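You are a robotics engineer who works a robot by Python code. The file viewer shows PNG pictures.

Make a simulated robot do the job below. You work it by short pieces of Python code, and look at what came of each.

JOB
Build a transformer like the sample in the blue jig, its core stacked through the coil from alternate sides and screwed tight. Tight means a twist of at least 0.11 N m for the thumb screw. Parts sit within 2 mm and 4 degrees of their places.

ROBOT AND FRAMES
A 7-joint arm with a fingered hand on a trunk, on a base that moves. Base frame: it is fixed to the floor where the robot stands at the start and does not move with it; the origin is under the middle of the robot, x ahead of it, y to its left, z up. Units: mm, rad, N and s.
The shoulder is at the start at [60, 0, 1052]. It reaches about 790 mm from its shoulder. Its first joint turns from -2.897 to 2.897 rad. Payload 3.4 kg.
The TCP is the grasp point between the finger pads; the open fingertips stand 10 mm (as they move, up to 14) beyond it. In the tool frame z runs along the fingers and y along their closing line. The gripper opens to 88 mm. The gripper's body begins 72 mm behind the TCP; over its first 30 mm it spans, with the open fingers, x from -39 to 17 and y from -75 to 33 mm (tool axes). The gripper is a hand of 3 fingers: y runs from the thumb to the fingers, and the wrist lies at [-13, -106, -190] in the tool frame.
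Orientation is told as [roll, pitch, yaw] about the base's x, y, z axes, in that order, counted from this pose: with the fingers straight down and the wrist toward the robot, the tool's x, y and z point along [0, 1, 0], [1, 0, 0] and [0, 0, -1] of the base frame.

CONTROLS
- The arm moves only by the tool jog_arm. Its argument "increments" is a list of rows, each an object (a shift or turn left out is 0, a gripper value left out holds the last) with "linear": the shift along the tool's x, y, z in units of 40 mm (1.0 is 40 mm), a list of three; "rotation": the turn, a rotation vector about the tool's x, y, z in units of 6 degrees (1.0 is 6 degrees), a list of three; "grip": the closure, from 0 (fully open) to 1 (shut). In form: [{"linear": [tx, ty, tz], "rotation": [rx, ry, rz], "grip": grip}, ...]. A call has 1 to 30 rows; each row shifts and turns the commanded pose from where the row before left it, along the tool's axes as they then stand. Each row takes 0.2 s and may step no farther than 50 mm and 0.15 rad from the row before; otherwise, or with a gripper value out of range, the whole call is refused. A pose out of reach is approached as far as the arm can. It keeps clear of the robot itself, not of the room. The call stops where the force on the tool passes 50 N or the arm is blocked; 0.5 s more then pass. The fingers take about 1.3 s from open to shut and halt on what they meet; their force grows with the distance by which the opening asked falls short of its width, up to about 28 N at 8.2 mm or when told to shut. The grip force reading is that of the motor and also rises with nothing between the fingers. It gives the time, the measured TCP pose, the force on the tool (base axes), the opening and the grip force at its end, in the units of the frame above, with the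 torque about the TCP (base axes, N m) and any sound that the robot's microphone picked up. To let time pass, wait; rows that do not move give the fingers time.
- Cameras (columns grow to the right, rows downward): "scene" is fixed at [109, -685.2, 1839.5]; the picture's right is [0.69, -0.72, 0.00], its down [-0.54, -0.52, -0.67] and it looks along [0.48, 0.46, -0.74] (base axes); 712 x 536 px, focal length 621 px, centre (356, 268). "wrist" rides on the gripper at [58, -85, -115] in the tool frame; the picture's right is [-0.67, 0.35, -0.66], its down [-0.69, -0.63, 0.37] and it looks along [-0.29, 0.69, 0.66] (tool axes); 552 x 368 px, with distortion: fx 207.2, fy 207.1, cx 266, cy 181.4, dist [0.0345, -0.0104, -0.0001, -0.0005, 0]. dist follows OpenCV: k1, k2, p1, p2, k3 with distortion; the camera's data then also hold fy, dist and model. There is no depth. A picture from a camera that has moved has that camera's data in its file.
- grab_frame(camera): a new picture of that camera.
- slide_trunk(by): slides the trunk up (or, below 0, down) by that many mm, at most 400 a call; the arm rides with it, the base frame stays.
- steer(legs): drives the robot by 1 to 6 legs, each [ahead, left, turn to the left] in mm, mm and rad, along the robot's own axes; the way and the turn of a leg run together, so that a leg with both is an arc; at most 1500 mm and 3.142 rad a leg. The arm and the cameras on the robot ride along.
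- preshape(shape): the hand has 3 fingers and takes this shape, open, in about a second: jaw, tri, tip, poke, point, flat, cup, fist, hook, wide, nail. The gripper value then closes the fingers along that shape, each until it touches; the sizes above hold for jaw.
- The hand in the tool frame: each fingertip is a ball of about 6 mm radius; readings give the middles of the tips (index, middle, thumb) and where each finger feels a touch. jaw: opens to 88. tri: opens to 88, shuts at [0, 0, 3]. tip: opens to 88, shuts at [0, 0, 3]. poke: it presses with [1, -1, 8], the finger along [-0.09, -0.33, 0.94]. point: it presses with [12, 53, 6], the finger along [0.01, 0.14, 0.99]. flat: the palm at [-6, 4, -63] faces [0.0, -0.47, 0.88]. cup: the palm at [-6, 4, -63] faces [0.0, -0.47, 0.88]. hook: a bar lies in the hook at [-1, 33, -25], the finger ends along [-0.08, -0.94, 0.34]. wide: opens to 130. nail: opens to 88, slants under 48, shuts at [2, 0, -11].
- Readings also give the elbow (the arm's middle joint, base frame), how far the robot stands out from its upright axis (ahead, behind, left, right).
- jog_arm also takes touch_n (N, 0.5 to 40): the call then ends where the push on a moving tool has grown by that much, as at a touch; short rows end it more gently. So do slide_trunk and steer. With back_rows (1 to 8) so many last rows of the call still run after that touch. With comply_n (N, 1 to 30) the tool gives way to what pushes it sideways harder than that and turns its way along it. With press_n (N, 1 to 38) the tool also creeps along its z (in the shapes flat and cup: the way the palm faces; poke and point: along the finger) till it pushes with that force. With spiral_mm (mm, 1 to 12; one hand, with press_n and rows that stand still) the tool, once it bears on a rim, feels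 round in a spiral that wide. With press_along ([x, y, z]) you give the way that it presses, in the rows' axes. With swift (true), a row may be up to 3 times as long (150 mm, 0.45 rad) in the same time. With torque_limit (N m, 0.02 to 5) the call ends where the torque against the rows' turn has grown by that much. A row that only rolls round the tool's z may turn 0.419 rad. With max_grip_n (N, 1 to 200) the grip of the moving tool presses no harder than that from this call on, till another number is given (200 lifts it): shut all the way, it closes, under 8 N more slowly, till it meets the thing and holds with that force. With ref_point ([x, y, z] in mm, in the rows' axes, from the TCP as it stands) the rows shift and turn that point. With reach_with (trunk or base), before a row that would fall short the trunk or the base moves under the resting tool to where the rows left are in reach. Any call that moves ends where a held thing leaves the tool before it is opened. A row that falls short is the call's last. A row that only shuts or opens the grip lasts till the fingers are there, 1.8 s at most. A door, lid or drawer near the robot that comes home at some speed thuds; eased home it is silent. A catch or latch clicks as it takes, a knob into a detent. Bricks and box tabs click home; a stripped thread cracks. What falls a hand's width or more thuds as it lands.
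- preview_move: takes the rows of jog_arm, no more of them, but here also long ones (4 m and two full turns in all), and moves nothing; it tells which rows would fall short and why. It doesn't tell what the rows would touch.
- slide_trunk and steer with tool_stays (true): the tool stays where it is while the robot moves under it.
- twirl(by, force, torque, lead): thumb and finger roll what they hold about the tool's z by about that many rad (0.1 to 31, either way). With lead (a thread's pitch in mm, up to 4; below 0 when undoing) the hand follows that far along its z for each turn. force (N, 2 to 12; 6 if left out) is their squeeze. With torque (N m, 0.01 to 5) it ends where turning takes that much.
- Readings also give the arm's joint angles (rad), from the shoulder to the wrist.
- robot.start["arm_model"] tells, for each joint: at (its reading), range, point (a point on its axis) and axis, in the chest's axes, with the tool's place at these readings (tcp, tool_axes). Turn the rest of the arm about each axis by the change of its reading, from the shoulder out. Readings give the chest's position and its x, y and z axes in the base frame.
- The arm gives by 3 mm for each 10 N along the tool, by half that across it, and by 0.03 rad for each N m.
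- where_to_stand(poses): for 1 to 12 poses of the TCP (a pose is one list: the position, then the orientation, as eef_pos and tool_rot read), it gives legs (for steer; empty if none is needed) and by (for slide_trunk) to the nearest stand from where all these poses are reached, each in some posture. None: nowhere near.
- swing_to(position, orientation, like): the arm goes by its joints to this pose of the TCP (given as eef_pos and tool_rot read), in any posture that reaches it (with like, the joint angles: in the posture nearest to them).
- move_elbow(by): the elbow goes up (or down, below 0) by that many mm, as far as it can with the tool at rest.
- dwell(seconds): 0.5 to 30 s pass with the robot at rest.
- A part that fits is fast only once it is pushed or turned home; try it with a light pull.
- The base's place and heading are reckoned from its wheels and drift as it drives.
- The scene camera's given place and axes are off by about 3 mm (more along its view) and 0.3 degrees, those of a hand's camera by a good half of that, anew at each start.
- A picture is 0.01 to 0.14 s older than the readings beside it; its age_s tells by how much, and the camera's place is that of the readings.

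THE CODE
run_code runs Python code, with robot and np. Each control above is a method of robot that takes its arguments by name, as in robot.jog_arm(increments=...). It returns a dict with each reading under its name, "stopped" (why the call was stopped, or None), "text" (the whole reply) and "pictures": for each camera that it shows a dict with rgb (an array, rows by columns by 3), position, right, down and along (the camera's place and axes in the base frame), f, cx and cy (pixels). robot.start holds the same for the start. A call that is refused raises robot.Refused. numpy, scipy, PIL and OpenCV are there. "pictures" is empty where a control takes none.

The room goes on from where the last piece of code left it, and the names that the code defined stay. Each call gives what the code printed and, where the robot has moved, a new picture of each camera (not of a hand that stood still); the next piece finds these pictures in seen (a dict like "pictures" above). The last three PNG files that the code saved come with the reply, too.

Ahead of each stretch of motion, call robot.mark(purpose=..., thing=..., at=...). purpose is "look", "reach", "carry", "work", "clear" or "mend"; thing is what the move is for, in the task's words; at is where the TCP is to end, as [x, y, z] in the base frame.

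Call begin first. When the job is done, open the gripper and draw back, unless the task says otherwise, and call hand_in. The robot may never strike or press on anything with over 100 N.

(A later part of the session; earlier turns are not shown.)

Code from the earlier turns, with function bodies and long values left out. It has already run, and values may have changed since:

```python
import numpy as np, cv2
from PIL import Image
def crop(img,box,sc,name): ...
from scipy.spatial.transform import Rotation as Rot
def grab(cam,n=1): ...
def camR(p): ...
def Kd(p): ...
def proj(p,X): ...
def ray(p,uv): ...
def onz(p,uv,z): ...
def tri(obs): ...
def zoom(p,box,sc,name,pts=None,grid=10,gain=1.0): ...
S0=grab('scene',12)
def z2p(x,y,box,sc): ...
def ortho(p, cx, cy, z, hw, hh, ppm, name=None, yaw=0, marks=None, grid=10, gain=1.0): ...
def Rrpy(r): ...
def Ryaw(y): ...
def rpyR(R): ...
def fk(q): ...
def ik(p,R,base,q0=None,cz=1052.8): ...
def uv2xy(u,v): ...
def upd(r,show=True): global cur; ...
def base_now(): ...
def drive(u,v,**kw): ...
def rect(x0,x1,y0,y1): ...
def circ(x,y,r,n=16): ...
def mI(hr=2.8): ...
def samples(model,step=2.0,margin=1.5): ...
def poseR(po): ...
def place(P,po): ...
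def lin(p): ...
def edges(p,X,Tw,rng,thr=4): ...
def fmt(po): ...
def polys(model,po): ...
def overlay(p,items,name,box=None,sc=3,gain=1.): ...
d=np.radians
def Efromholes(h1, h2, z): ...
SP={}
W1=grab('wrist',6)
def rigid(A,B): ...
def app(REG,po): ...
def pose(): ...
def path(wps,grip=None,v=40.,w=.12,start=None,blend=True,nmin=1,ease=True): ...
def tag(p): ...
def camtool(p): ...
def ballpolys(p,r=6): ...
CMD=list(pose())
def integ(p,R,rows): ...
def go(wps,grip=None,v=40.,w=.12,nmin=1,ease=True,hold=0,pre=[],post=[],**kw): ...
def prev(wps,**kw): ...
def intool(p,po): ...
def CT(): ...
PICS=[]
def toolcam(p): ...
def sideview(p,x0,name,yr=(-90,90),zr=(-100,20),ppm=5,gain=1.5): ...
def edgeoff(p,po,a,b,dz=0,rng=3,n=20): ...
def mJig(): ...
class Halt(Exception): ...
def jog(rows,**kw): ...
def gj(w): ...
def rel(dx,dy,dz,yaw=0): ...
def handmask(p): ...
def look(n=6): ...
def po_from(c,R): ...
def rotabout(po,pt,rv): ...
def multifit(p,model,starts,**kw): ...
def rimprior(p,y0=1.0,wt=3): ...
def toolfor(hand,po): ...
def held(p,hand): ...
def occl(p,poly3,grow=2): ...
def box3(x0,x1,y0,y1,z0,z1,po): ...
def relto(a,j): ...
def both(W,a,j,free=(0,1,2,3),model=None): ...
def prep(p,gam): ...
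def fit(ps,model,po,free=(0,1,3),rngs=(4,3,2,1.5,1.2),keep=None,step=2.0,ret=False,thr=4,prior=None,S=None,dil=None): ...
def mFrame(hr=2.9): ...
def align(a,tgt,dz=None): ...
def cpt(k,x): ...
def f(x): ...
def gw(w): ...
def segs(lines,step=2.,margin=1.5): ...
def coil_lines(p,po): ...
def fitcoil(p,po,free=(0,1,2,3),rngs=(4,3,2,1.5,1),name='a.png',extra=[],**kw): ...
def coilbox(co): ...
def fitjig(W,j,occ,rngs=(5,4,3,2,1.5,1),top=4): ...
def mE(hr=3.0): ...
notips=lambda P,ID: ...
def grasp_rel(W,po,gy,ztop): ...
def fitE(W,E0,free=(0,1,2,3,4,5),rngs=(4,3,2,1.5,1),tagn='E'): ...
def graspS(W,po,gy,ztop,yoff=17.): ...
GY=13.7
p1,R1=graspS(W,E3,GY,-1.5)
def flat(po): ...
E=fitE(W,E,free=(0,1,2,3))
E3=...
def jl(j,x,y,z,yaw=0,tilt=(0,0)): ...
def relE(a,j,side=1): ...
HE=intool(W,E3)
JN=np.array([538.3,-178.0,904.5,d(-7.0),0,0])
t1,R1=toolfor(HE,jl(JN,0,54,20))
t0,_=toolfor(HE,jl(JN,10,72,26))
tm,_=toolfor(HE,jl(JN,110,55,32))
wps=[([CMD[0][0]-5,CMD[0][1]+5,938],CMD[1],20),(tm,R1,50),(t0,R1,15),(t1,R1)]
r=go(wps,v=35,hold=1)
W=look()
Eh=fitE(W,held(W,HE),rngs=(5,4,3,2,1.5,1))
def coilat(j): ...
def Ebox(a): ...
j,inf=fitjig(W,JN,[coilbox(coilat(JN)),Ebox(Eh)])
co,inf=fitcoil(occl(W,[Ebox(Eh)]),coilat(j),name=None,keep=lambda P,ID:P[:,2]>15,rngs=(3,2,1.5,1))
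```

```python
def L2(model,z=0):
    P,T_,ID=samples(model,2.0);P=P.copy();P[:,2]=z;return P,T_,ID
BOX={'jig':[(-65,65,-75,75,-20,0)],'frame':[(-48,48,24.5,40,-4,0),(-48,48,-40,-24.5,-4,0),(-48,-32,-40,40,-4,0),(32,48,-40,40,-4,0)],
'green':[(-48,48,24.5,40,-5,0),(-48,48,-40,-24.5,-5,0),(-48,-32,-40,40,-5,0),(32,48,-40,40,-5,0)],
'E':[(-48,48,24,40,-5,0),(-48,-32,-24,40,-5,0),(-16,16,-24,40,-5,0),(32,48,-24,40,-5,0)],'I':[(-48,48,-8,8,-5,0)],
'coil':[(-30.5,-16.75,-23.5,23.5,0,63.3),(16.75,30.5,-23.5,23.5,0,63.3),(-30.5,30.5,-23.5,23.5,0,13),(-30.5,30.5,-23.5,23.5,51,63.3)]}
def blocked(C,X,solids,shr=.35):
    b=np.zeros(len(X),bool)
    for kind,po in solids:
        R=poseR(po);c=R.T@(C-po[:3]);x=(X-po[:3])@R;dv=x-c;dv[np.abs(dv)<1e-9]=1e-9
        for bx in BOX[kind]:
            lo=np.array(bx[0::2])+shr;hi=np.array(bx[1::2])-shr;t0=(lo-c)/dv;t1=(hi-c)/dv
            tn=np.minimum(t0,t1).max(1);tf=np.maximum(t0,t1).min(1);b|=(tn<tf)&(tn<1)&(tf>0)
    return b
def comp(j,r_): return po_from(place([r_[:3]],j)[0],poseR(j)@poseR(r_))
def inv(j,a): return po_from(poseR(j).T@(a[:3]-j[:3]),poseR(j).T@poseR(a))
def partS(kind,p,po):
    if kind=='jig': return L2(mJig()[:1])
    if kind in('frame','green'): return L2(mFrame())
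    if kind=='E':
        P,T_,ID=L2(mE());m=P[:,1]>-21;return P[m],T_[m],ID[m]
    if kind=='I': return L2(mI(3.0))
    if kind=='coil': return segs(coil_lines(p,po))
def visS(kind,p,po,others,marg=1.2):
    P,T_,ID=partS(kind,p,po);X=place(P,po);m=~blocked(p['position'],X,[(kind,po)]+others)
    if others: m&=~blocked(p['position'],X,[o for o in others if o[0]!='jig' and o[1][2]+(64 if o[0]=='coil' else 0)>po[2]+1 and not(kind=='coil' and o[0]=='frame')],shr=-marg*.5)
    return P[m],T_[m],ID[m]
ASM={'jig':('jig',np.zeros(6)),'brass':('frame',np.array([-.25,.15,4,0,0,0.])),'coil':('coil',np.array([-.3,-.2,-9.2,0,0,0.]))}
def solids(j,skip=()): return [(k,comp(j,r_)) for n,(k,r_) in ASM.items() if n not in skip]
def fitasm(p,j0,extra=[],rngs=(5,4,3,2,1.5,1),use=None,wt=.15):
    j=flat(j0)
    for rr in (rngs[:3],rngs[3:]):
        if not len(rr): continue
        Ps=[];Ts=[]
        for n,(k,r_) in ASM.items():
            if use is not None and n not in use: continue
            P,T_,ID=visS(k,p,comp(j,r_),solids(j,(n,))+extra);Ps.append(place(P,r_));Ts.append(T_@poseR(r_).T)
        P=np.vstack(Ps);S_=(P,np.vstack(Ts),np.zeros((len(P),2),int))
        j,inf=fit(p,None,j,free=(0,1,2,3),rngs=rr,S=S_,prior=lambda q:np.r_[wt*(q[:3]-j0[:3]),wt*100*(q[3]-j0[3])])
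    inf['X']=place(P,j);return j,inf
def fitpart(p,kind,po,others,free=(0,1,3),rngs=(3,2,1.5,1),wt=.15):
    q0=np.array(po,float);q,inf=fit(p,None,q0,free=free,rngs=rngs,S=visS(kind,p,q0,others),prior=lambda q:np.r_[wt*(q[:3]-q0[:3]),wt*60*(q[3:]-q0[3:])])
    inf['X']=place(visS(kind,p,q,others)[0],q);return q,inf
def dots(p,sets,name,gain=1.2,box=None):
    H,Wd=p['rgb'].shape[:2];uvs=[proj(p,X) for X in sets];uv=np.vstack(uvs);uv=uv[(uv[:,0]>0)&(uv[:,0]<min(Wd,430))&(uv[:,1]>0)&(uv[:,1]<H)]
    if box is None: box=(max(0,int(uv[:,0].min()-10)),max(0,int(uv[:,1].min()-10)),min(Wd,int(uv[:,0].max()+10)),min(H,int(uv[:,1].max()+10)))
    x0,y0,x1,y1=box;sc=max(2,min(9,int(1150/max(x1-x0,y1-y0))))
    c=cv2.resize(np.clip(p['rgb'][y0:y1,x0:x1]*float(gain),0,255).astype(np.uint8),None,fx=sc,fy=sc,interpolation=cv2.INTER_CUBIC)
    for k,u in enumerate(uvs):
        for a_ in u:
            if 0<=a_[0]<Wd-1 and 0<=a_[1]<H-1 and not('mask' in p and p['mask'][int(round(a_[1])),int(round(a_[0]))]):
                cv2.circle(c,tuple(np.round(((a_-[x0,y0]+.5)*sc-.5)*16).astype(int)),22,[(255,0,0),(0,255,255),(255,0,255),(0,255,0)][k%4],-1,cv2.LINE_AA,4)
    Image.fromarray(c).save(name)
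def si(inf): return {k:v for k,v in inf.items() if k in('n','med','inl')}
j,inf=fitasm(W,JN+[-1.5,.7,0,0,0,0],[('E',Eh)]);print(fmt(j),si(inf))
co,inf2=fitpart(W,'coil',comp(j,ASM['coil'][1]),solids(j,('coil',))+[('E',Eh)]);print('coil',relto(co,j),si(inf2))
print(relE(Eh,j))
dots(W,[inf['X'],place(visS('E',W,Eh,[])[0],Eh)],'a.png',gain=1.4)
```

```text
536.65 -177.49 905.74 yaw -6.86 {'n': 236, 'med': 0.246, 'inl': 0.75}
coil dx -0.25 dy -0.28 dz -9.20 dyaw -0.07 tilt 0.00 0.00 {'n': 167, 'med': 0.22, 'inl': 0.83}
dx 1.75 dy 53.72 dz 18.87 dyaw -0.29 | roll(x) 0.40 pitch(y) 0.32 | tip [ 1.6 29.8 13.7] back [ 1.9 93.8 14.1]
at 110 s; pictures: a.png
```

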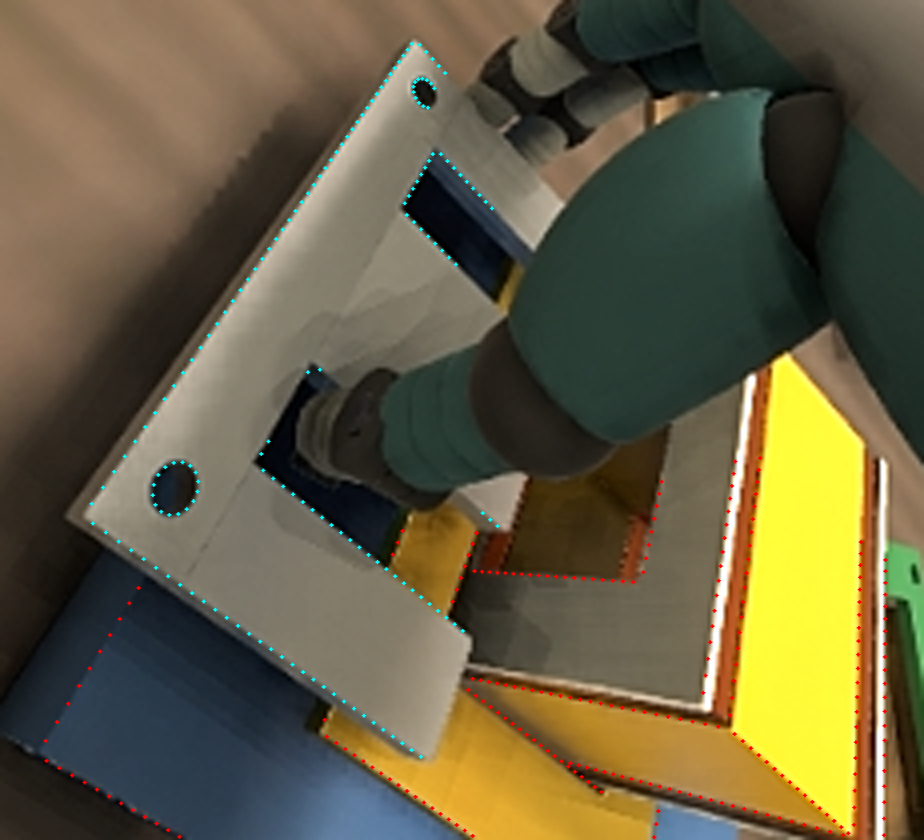

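```python
def moveheld(a,tgt,tilt=False):
    """commanded tool pose that takes the held part from a to tgt"""
    Q=poseR(tgt)@poseR(a).T if tilt else Rot.from_euler('z',(tgt[3]-a[3]+np.pi/2)%np.pi-np.pi/2).as_matrix()
    return tgt[:3]+Q@(CMD[0]-a[:3]),Q@CMD[1]
cx=inv(j,co)[0]
pa=moveheld(Eh,jl(j,cx,50.5,17.6));pb=moveheld(Eh,jl(j,cx,21.5,17.6))
r=go([pa+(1,),pb],v=3.0,touch_n=5);print(r['fingertips'],r.get('touch'))
W=look();Eh=fitE(W,held(W,intool(PICS[-2],Eh)))
j,inf=fitasm(W,j,[('E',Eh)],rngs=(4,3,2,1.5,1));print(fmt(j),si(inf))
print(relE(Eh,j))
dots(W,[inf['X'],place(visS('E',W,Eh,solids(j))[0],Eh)],'a.png',gain=1.4)
S2=grab('scene',6);zoom(S2,(250,260,380,395),8,'b.png',gain=1.3)
```

```text
t 113.5 stop None p [559.0, -145.3, 922.6] rot [-0.047, 0.011, -0.112] F [-0.2, -0.9, -1.2] T [0.0, -0.07, -0.01] w 57.8 ff 12.7
   meas-cmd [ 2.35 -0.57  1.58] [-0.31  0.34 -0.09] rows 13 q [1.164, -1.004, 1.62, 2.089, 1.068, 0.628, -0.051]
[[6.6, 34.7, 3.2], [-9.6, 35.3, 2.7], [-0.4, -35.5, 3.0]] [[5.5, 31.1, 3.1], [-11.1, 30.9, 2.9], [0.2, -32.8, 1.6]]
E 539.06 -155.88 922.96 yaw -6.73 tilt 0.80 0.07 {'n': 161, 'med': 0.078, 'inl': 0.95, 'dil': 0.0} COM in tool [ -2.42 -16.19  -1.81]
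535.78 -177.95 905.22 yaw -6.88 {'n': 284, 'med': 0.222, 'inl': 0.68}
dx 0.61 dy 22.30 dz 17.74 dyaw 0.15 | roll(x) 0.78 pitch(y) 0.17 | tip [ 0.7 -1.6 12.4] back [ 0.5 62.4 13.3]
at 114 s; pictures: scene, wrist, a.png, b.png
```

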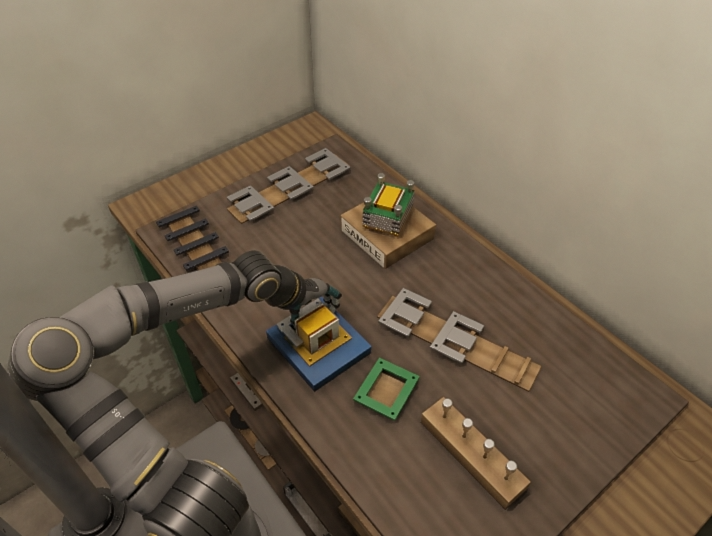

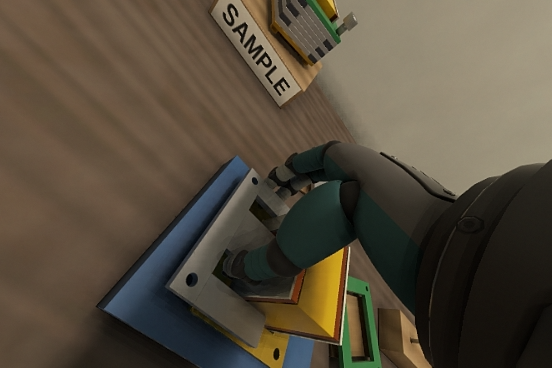

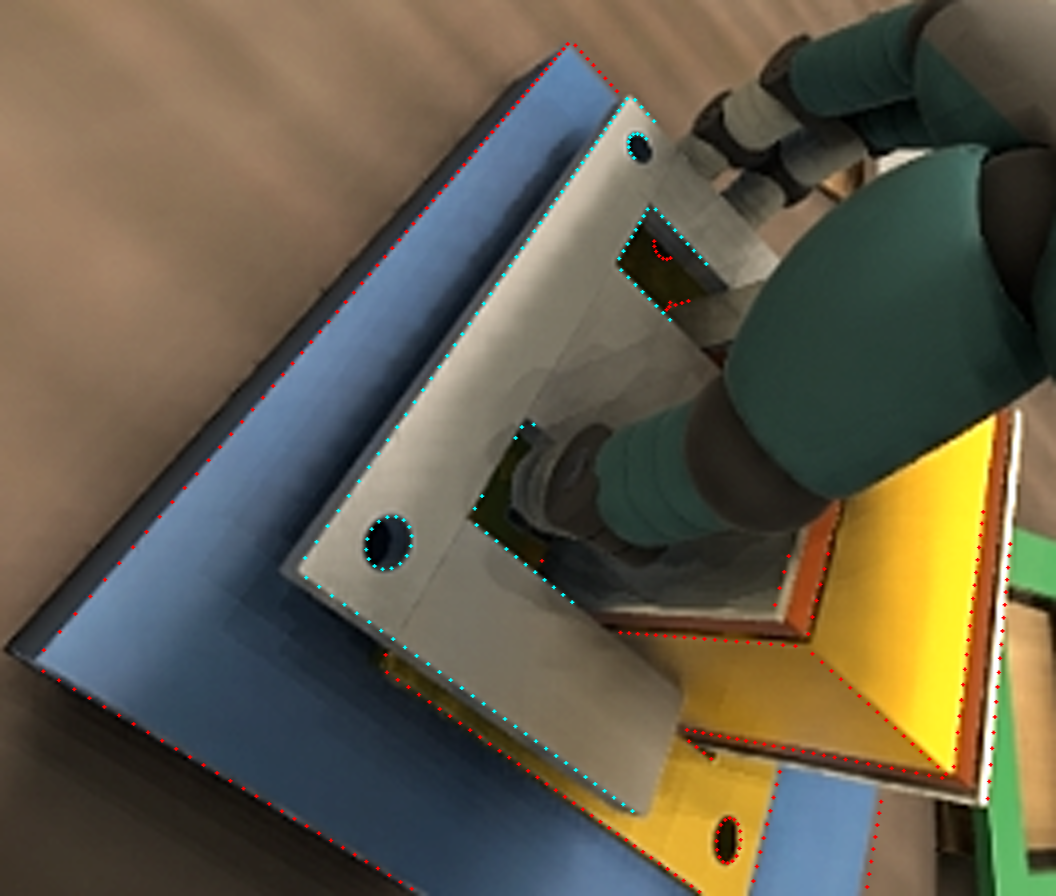

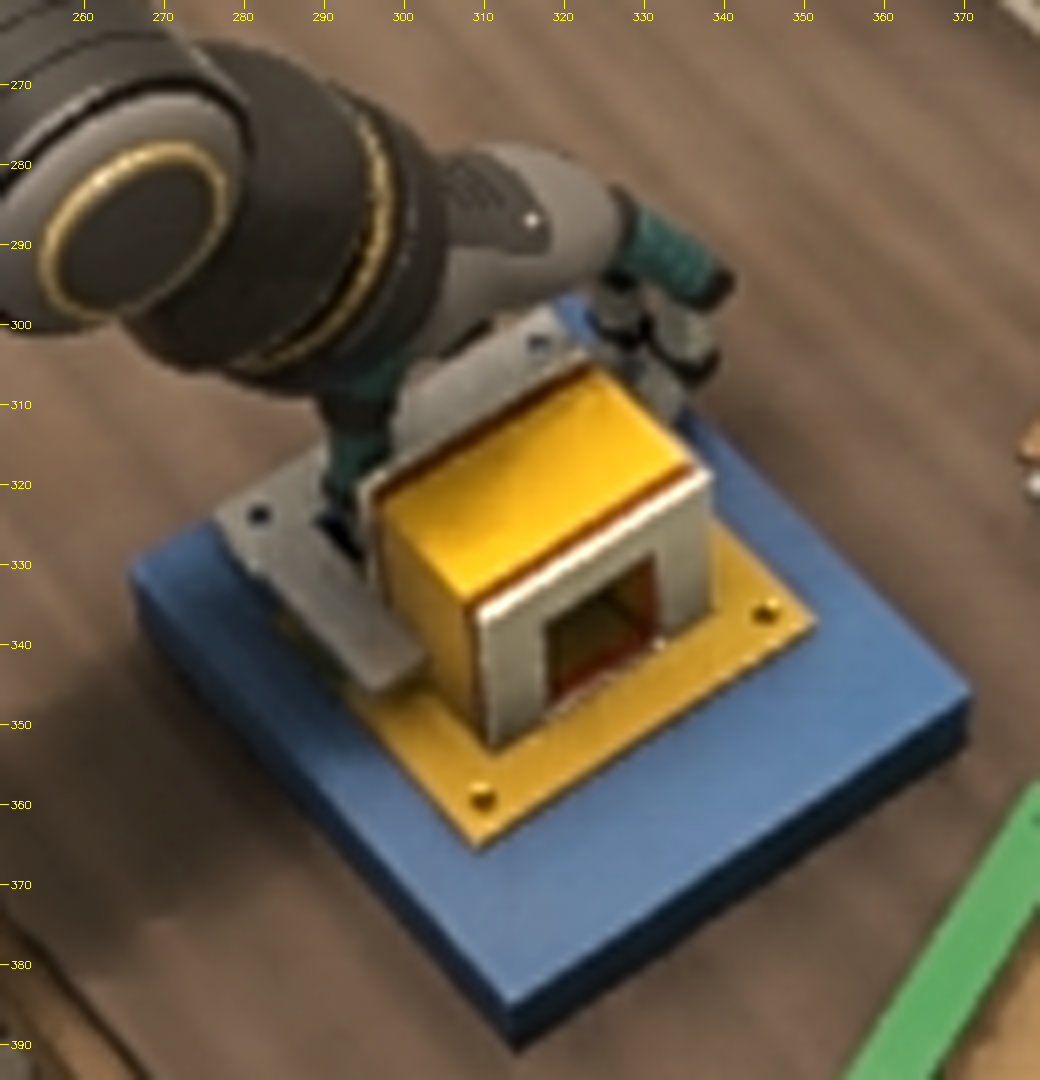

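```python
r=go([rel(0,0,3.0)],v=.8,ease=False,touch_n=3)
r=jog([{'grip':gw(67)}]);print(r['fingertips'],r.get('touch'))
W=look()
j,inf=fitasm(W,j,[('E',jl(j,0,22,9))],rngs=(4,3,2,1.5,1));print(fmt(j),si(inf))
Ep,inf2=fitpart(W,'E',jl(j,0,22.3,9),solids(j),free=(0,1,2,3,4,5),rngs=(5,4,3,2,1.5,1));print(relE(Ep,j),si(inf2))
dots(W,[inf['X'],inf2['X']],'a.png',gain=1.4)
```

```text
t 114.8 stop None p [559.6, -145.4, 918.5] rot [-0.047, 0.011, -0.112] F [-0.4, 0.5, -1.4] T [0.0, -0.05, -0.08] w 57.9 ff 13.2
   meas-cmd [ 2.99 -0.55  0.47] [-0.31  0.34 -0.09] rows 4 q [1.169, -1.004, 1.63, 2.091, 1.075, 0.62, -0.052]
t 116.0 stop None p [559.2, -145.7, 918.6] rot [-0.044, 0.011, -0.109] F [-0.2, 0.1, 0.7] T [-0.01, -0.02, 0.01] w 66.6 ff 0.1
   meas-cmd [ 2.59 -0.85  0.57] [-0.14  0.32  0.08] rows 1 q [1.168, -1.002, 1.63, 2.093, 1.073, 0.62, -0.054]
[[5.5, 39.0, 3.3], [-9.3, 38.4, 3.5], [-0.4, -41.2, 1.7]] None
536.04 -177.82 905.50 yaw -6.87 {'n': 274, 'med': 0.32, 'inl': 0.65}
dx 0.22 dy 22.84 dz 9.06 dyaw 0.05 | roll(x) 0.67 pitch(y) 0.29 | tip [ 0.2 -1.1  3.8] back [ 0.2 62.9  4.5] {'n': 176, 'med': 0.084, 'inl': 0.98}
at 116 s; pictures: scene, wrist, a.png
```

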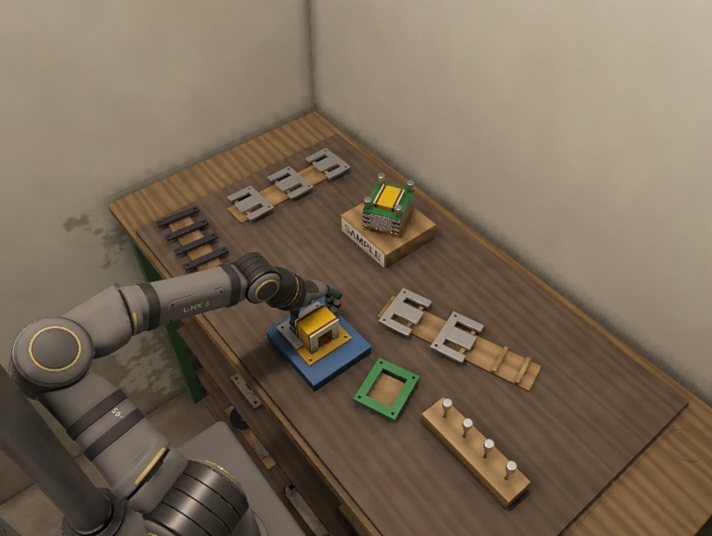

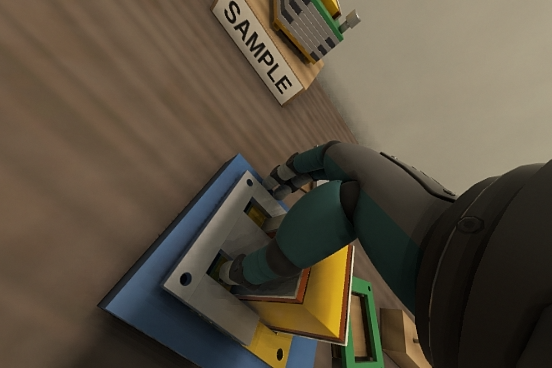

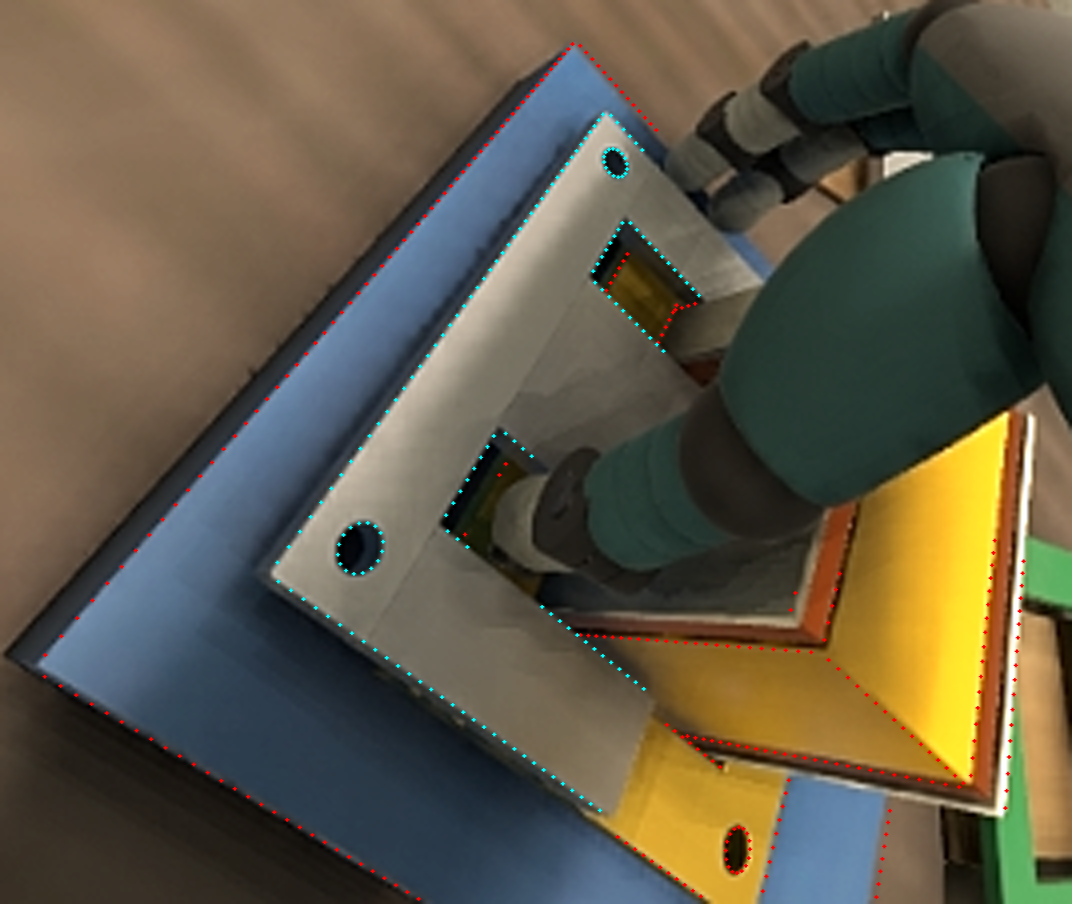

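```python
robot.mark(purpose='work',thing='E lamination',at=place([[40.5,46,10]],j)[0].round().tolist())
Rj=Ryaw(j[3])
def J(x,y,z): return place([[x,y,z]],j)[0]
t_=inv(j,np.r_[CMD[0],0,0,0])[:3];print(t_)
r=go([(J(t_[0],t_[1]+1,24),CMD[1],5),(J(40.5,75,24),Rj,6),(J(40.5,75,10.3),Rj,3),(J(40.5,53,10.3),Rj)],v=10)
W=look();j,inf=fitasm(W,j,[('E',jl(j,0,6,9))],rngs=(4,3,2,1.5,1));print(fmt(j),si(inf))
Ep,inf2=fitpart(W,'E',jl(j,0,6.5,9),solids(j),free=(0,1,3),rngs=(5,4,3,2,1.5,1));print(relE(Ep,j),si(inf2),r.get('touch'),inv(j,np.r_[CMD[0],0,0,0])[:3])
dots(W,[inf['X'],inf2['X']],'a.png',gain=1.4)
```

```text
[16.48265018 35.18709764 12.5270801 ]
t 118.8 stop None p [585.7, -131.8, 917.4] rot [-0.005, 0.009, -0.121] F [-0.2, 0.7, 0.2] T [-0.01, 0.0, -0.05] w 66.2 ff 0.0
   meas-cmd [ 3.11 -1.76  1.6 ] [-0.22  0.55 -0.06] rows 11 q [1.278, -1.005, 1.698, 1.986, 1.096, 0.611, -0.031]
536.64 -177.65 906.00 yaw -6.88 {'n': 176, 'med': 0.115, 'inl': 0.73}
dx -0.60 dy 6.38 dz 9.00 dyaw -0.60 | roll(x) -0.00 pitch(y) 0.00 | tip [ -0.9 -17.6   4. ] back [-0.2 46.4  4. ] {'n': 51, 'med': 0.088, 'inl': 0.96} [None, None, [-5.3, -40.3, 2.4]] [39.91337164 52.76985891  9.79988105]
at 119 s; pictures: scene, wrist, a.png
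```

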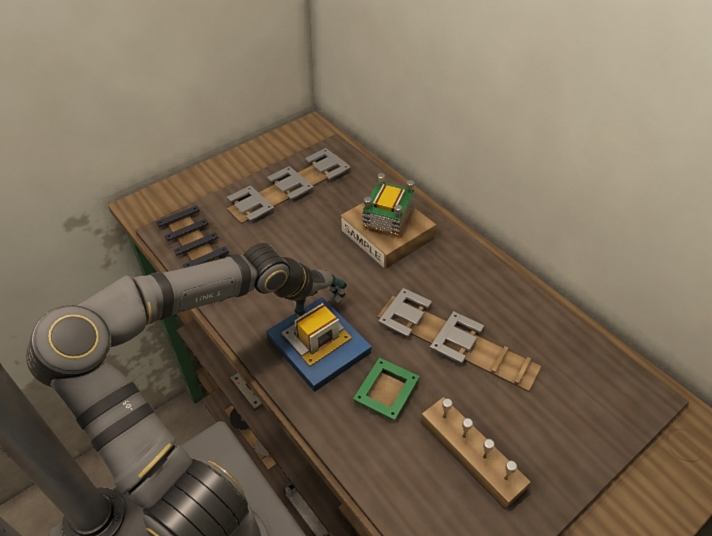

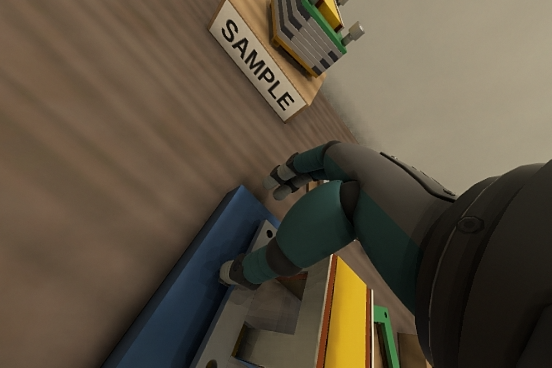

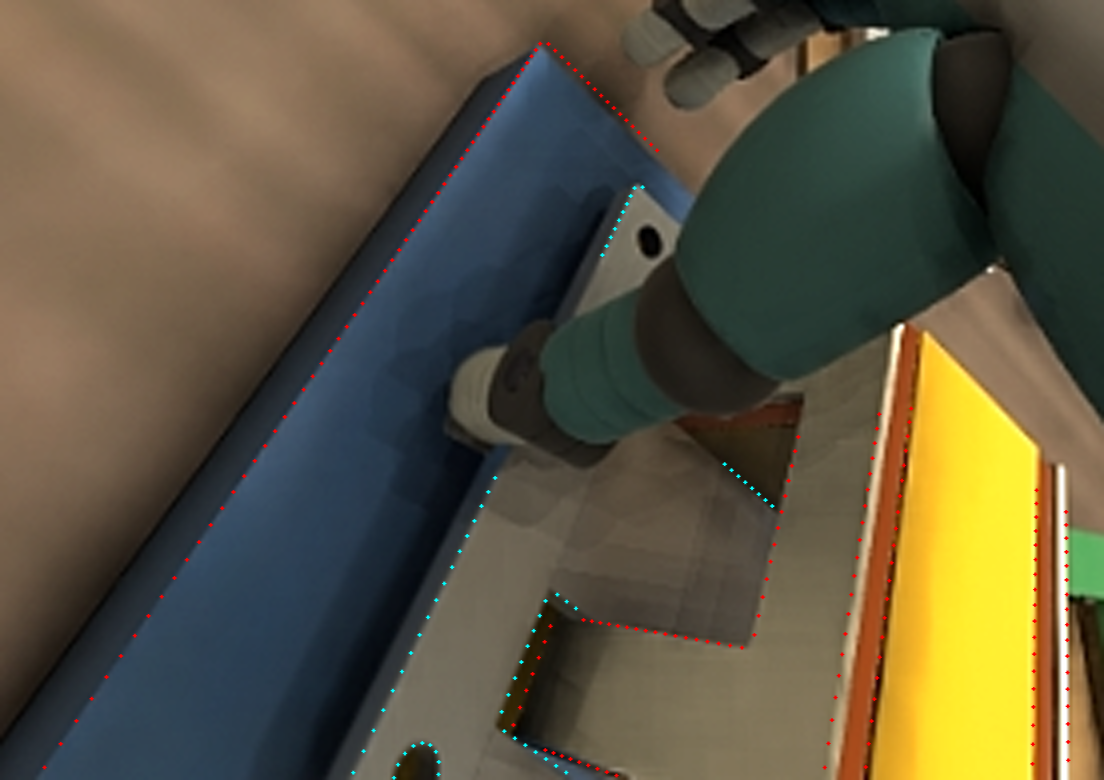

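```python
def handmask(p):
    q=toolcam(p);H,Wd=p['rgb'].shape[:2];m=np.zeros((H,Wd),np.uint8);ti,tm,tt=p['tips']
    def cap(a,b,ra,rb):
        for t in np.linspace(0,1,14):
            c=np.array(a)*(1-t)+np.array(b)*t;r_=ra*(1-t)+rb*t;v=c-q['position'];v/=np.linalg.norm(v);e1=np.cross(v,[0,1,0]);e1/=np.linalg.norm(e1);e2=np.cross(v,e1)
            an=np.arange(16)*np.pi/8;uv=proj(q,c+r_*(np.cos(an)[:,None]*e1+np.sin(an)[:,None]*e2));cv2.fillConvexPoly(m,np.round(uv).astype(np.int32),1)
    k=np.clip((-tt[1]-12)/42,0,1.45)
    ip=np.array([0,-23-27*k,-14-7*k]);mcp=np.array([0,-24-12*k,-38-2*k]);th=np.array([0,-15-6*k,-53])
    cap(tt+[0,0,1],ip,7.5,10);cap(ip,mcp,9,11);cap(mcp,th,11,15.5);cap(th,[0,-12,-70],15.5,14)
    for t,x in((ti,8),(tm,-11)):
        k=np.clip((t[1]-12)/42,0,1.45);pip=np.array([x,42+14*k,-27-3*k])
        cap(t,pip,7,10);cap(pip,[x,40,-58],9.5,11)
    cap([0,-30,-95],[0,30,-64],24,15)
    m[120:,385:]=1
    p['mask']=m>0;return p
r=go([(J(40.5,46.0,10.3),Rj)],v=1.2,ease=False,touch_n=4)
W=look();j,inf=fitasm(W,j,[('E',jl(j,0,0,9))],rngs=(4,3,2,1.5,1));print(fmt(j),si(inf))
Ep,inf2=fitpart(W,'E',jl(j,0,0,9),solids(j),free=(0,1,3),rngs=(4,3,2,1.5,1));print(relE(Ep,j),si(inf2),r.get('touch'),inv(j,np.r_[CMD[0],0,0,0])[:3])
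dots(W,[inf['X'],inf2['X']],'a.png',gain=1.4)
ims=[]
for p in (W,PICS[16],PICS[2]):
    handmask(p);im=p['rgb'].copy();im[p['mask']]=im[p['mask']]//2+np.array([90,0,0],np.uint8);ims.append(cv2.resize(im[120:330,195:400],None,fx=2.4,fy=2.4,interpolation=cv2.INTER_CUBIC))
Image.fromarray(np.hstack(ims)).save('b.png')
S2=grab('scene',8);js,infs=fitasm(S2,SP['jig'],[('E',jl(SP['jig'],0,0,9))],rngs=(2,1.5,1),use=['jig','brass']);print(fmt(js),si(infs))
Es,inf3=fitpart(S2,'E',jl(js,0,0,9),solids(js),rngs=(2,1.5,1));print('scene',relE(Es,js),si(inf3));dots(S2,[infs['X'],inf3['X']],'c.png')
```

```text
t 120.7 stop None p [584.0, -137.9, 916.7] rot [-0.005, 0.005, -0.121] F [0.8, 0.0, 0.8] T [-0.02, -0.03, -0.04] w 66.9 ff 0.0
   meas-cmd [ 1.64 -1.07  0.4 ] [-0.25  0.32 -0.06] rows 6 q [1.281, -0.99, 1.698, 2.004, 1.1, 0.599, -0.056]
536.27 -178.12 905.99 yaw -6.95 {'n': 208, 'med': 0.155, 'inl': 0.79}
dx -0.29 dy -0.39 dz 9.00 dyaw -1.33 | roll(x) -0.00 pitch(y) 0.00 | tip [ -0.8 -24.4   4. ] back [ 0.6 39.6  4. ] {'n': 50, 'med': 0.079, 'inl': 0.96} [None, None, [-7.0, -40.0, 2.1]] [40.76270593 46.56165907 10.31213395]
538.35 -174.62 907.41 yaw -7.02 {'n': 384, 'med': 0.098, 'inl': 0.98}
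scene dx 0.38 dy 1.75 dz 9.00 dyaw -1.28 | roll(x) -0.00 pitch(y) 0.00 | tip [ -0.2 -22.2   4. ] back [ 1.3 41.7  4. ] {'n': 93, 'med': 0.093, 'inl': 0.96}
at 121 s; pictures: scene, wrist, a.png, b.png, c.png
```

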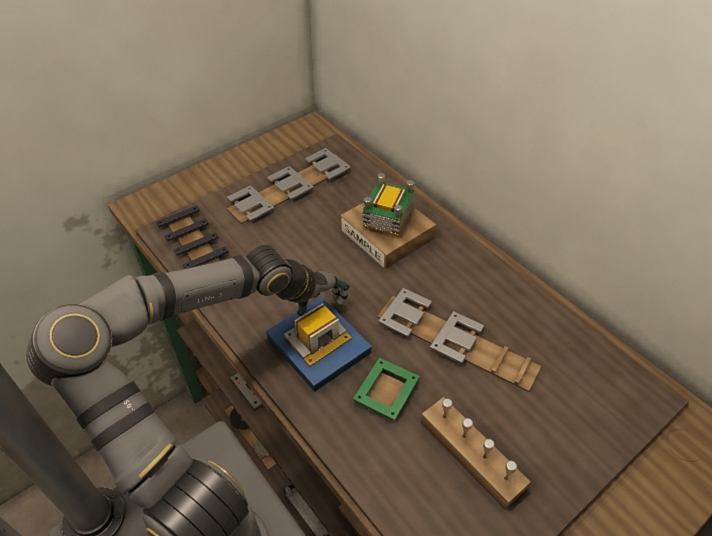

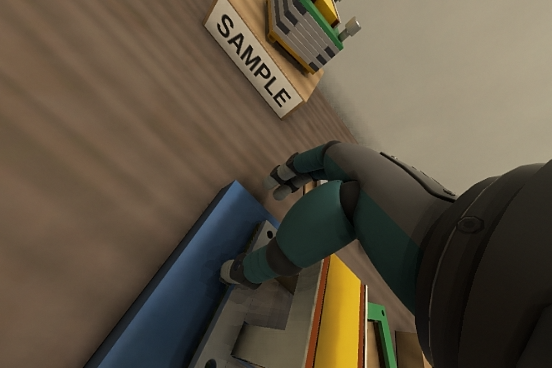

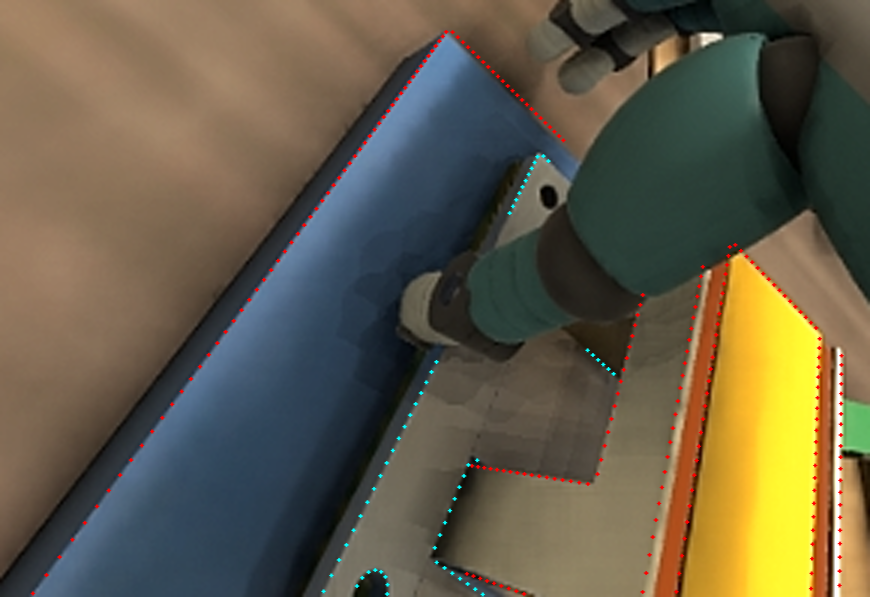

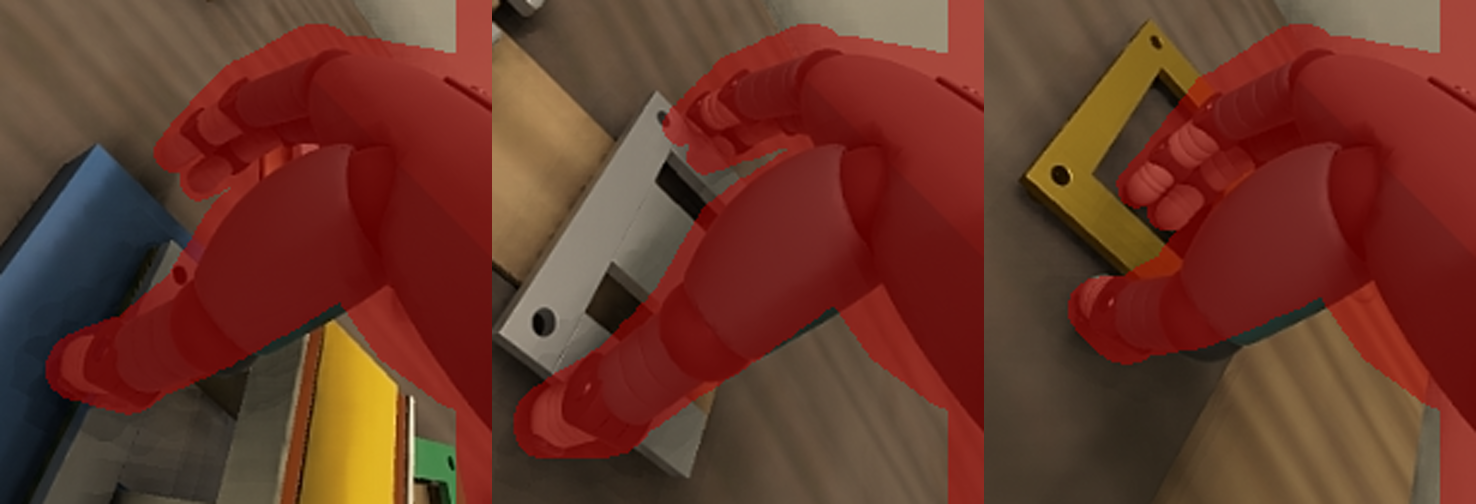

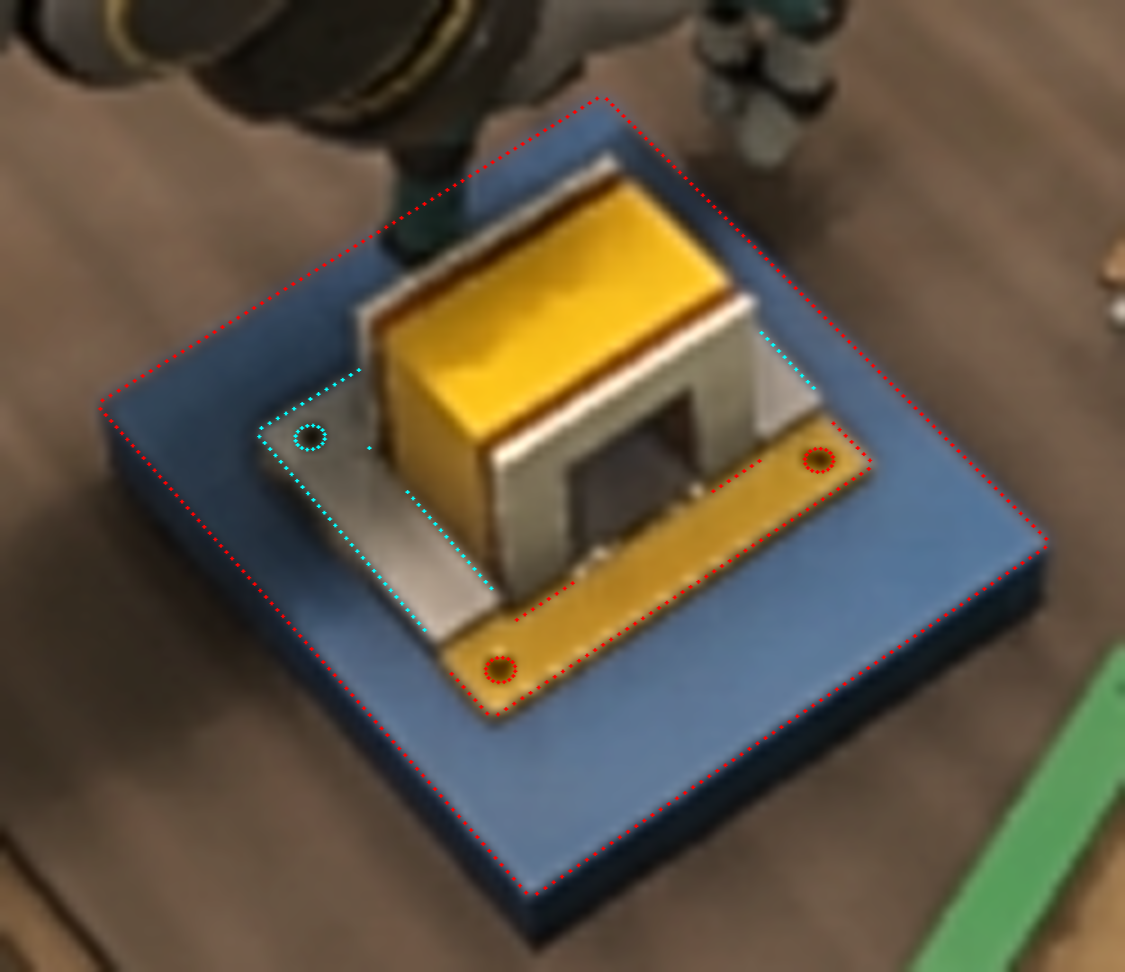

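```python
def face(p,j,y0,name,xr=(-50,50),zr=(-4,14),ppm=12,gain=2.):
    xs=np.arange(xr[0],xr[1],1/ppm);zs=np.arange(zr[1],zr[0],-1/ppm);X,Z=np.meshgrid(xs,zs)
    uv=proj(p,place(np.c_[X.ravel(),np.full(X.size,y0),Z.ravel()],j)).reshape(*X.shape,2).astype(np.float32)
    im=np.clip(cv2.remap(p['rgb'],uv[...,0],uv[...,1],cv2.INTER_CUBIC)*float(gain),0,255).astype(np.uint8)
    for z in np.r_[0,np.arange(4,zr[1],5)]:
        for x in range(0,im.shape[1],60): cv2.line(im,(x,int((zr[1]-z)*ppm)),(x+10,int((zr[1]-z)*ppm)),(255,0,0),1)
    if name: Image.fromarray(im).save(name)
    return im
face(W,j,40,'a.png',gain=2.6)
zoom(W,(180,290,260,368),11,'b.png',gain=2.5)
Ew=comp(js,inv(j,Ep));overlay(S2,[polys(mE(),Ew),polys(mFrame(),comp(js,ASM['brass'][1]))],'c.png',box=(275,305,360,372),sc=13,gain=1.5)
```

```text
at 121 s; pictures: a.png, b.png, c.png
```

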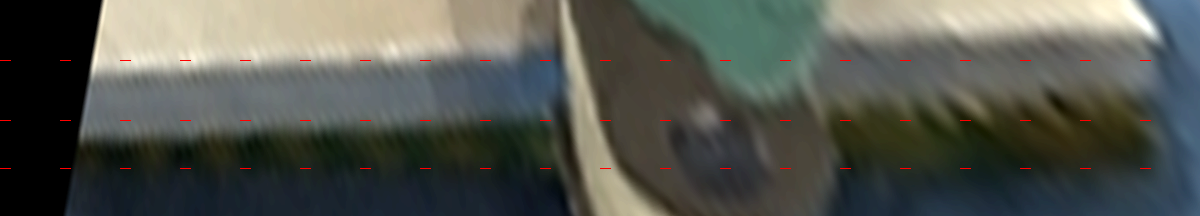

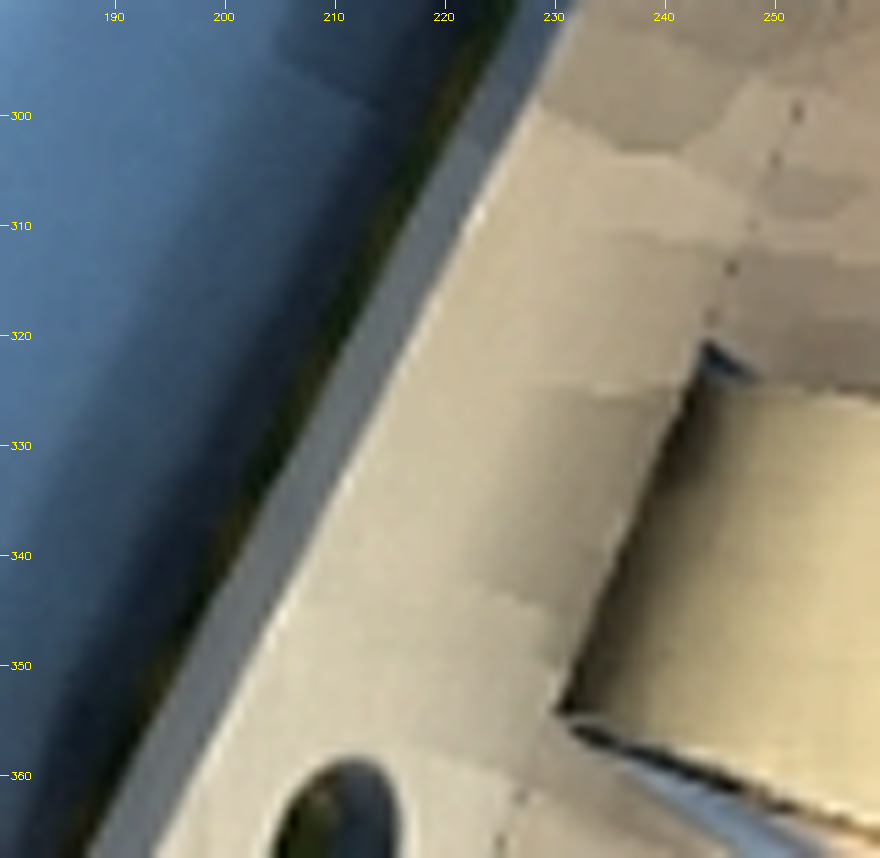

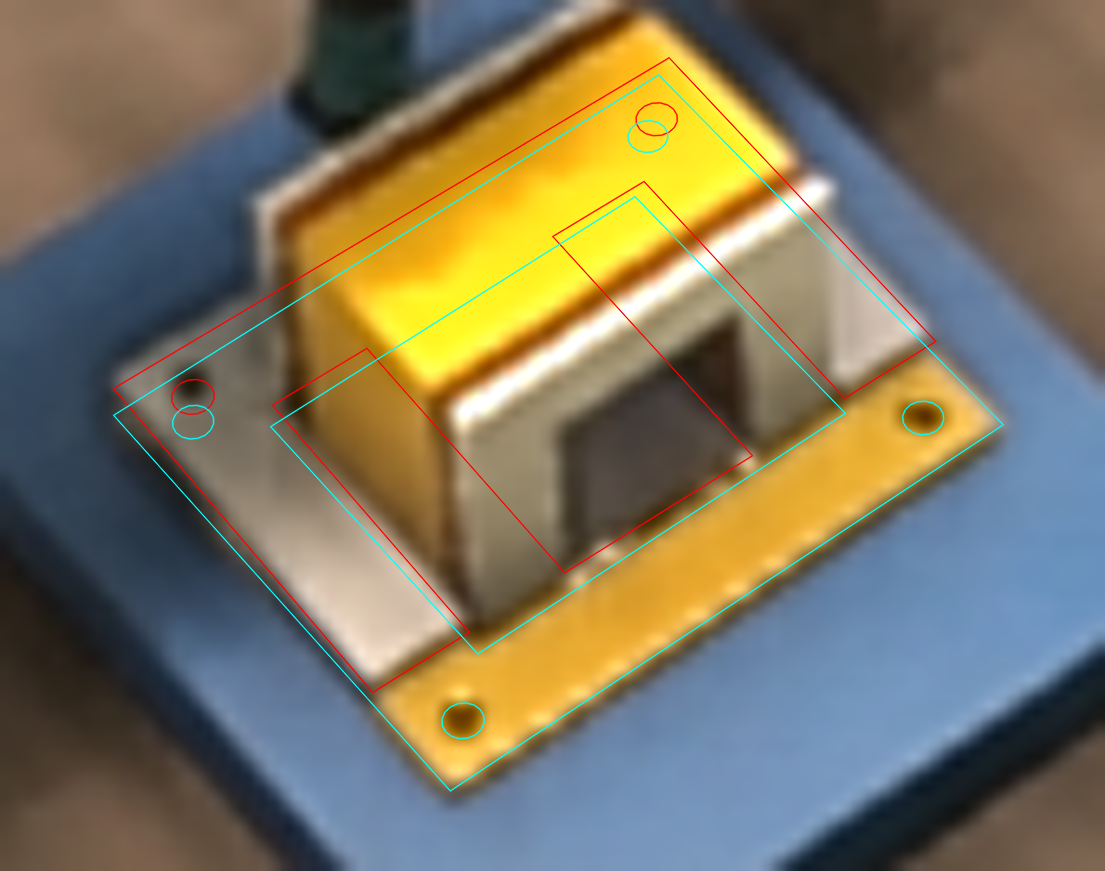

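```python
r=go([(J(39.5,43.6,10.3),Rj)],v=.7,ease=False,touch_n=4,hold=0)
W=look();j,inf=fitasm(W,j,[('E',jl(j,0,0,9))],rngs=(4,3,2,1.5,1));print(fmt(j),si(inf))
Ep,inf2=fitpart(W,'E',jl(j,0,-.8,9),solids(j),free=(0,1,3),rngs=(4,3,2,1.5,1));print(relE(Ep,j),si(inf2),r.get('touch'),inv(j,np.r_[CMD[0],0,0,0])[:3])
co,inf3=fitpart(W,'coil',comp(j,ASM['coil'][1]),solids(j,('coil',))+[('E',Ep)]);print('coil',relto(co,j),si(inf3))
face(W,j,40,'a.png',gain=2.6)
zoom(S0,(430,390,530,490),11,'b.png')
zoom(W1,(140,60,240,150),11,'c.png',gain=1.3)
```

```text
t 122.4 stop None p [583.2, -140.5, 917.1] rot [-0.005, 0.009, -0.12] F [1.4, 2.3, -0.2] T [0.02, 0.0, -0.07] w 64.9 ff 0.0
   meas-cmd [ 2.45 -0.88  0.81] [-0.22  0.55 -0.01] rows 5 q [1.272, -0.981, 1.693, 2.019, 1.1, 0.593, -0.065]
536.88 -177.99 905.66 yaw -6.84 {'n': 209, 'med': 0.114, 'inl': 0.86}
dx -0.15 dy -1.28 dz 9.00 dyaw -0.15 | roll(x) -0.00 pitch(y) 0.00 | tip [ -0.2 -25.3   4. ] back [-0.  38.7  4. ] {'n': 61, 'med': 0.095, 'inl': 0.95} [None, None, [-3.8, -39.7, 1.3]] [38.98380636 43.32866854 10.62494422]
coil dx -0.37 dy -0.20 dz -9.20 dyaw -0.28 tilt 0.00 0.00 {'n': 144, 'med': 0.192, 'inl': 0.81}
at 122 s; pictures: scene, wrist, a.png, b.png, c.png
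```

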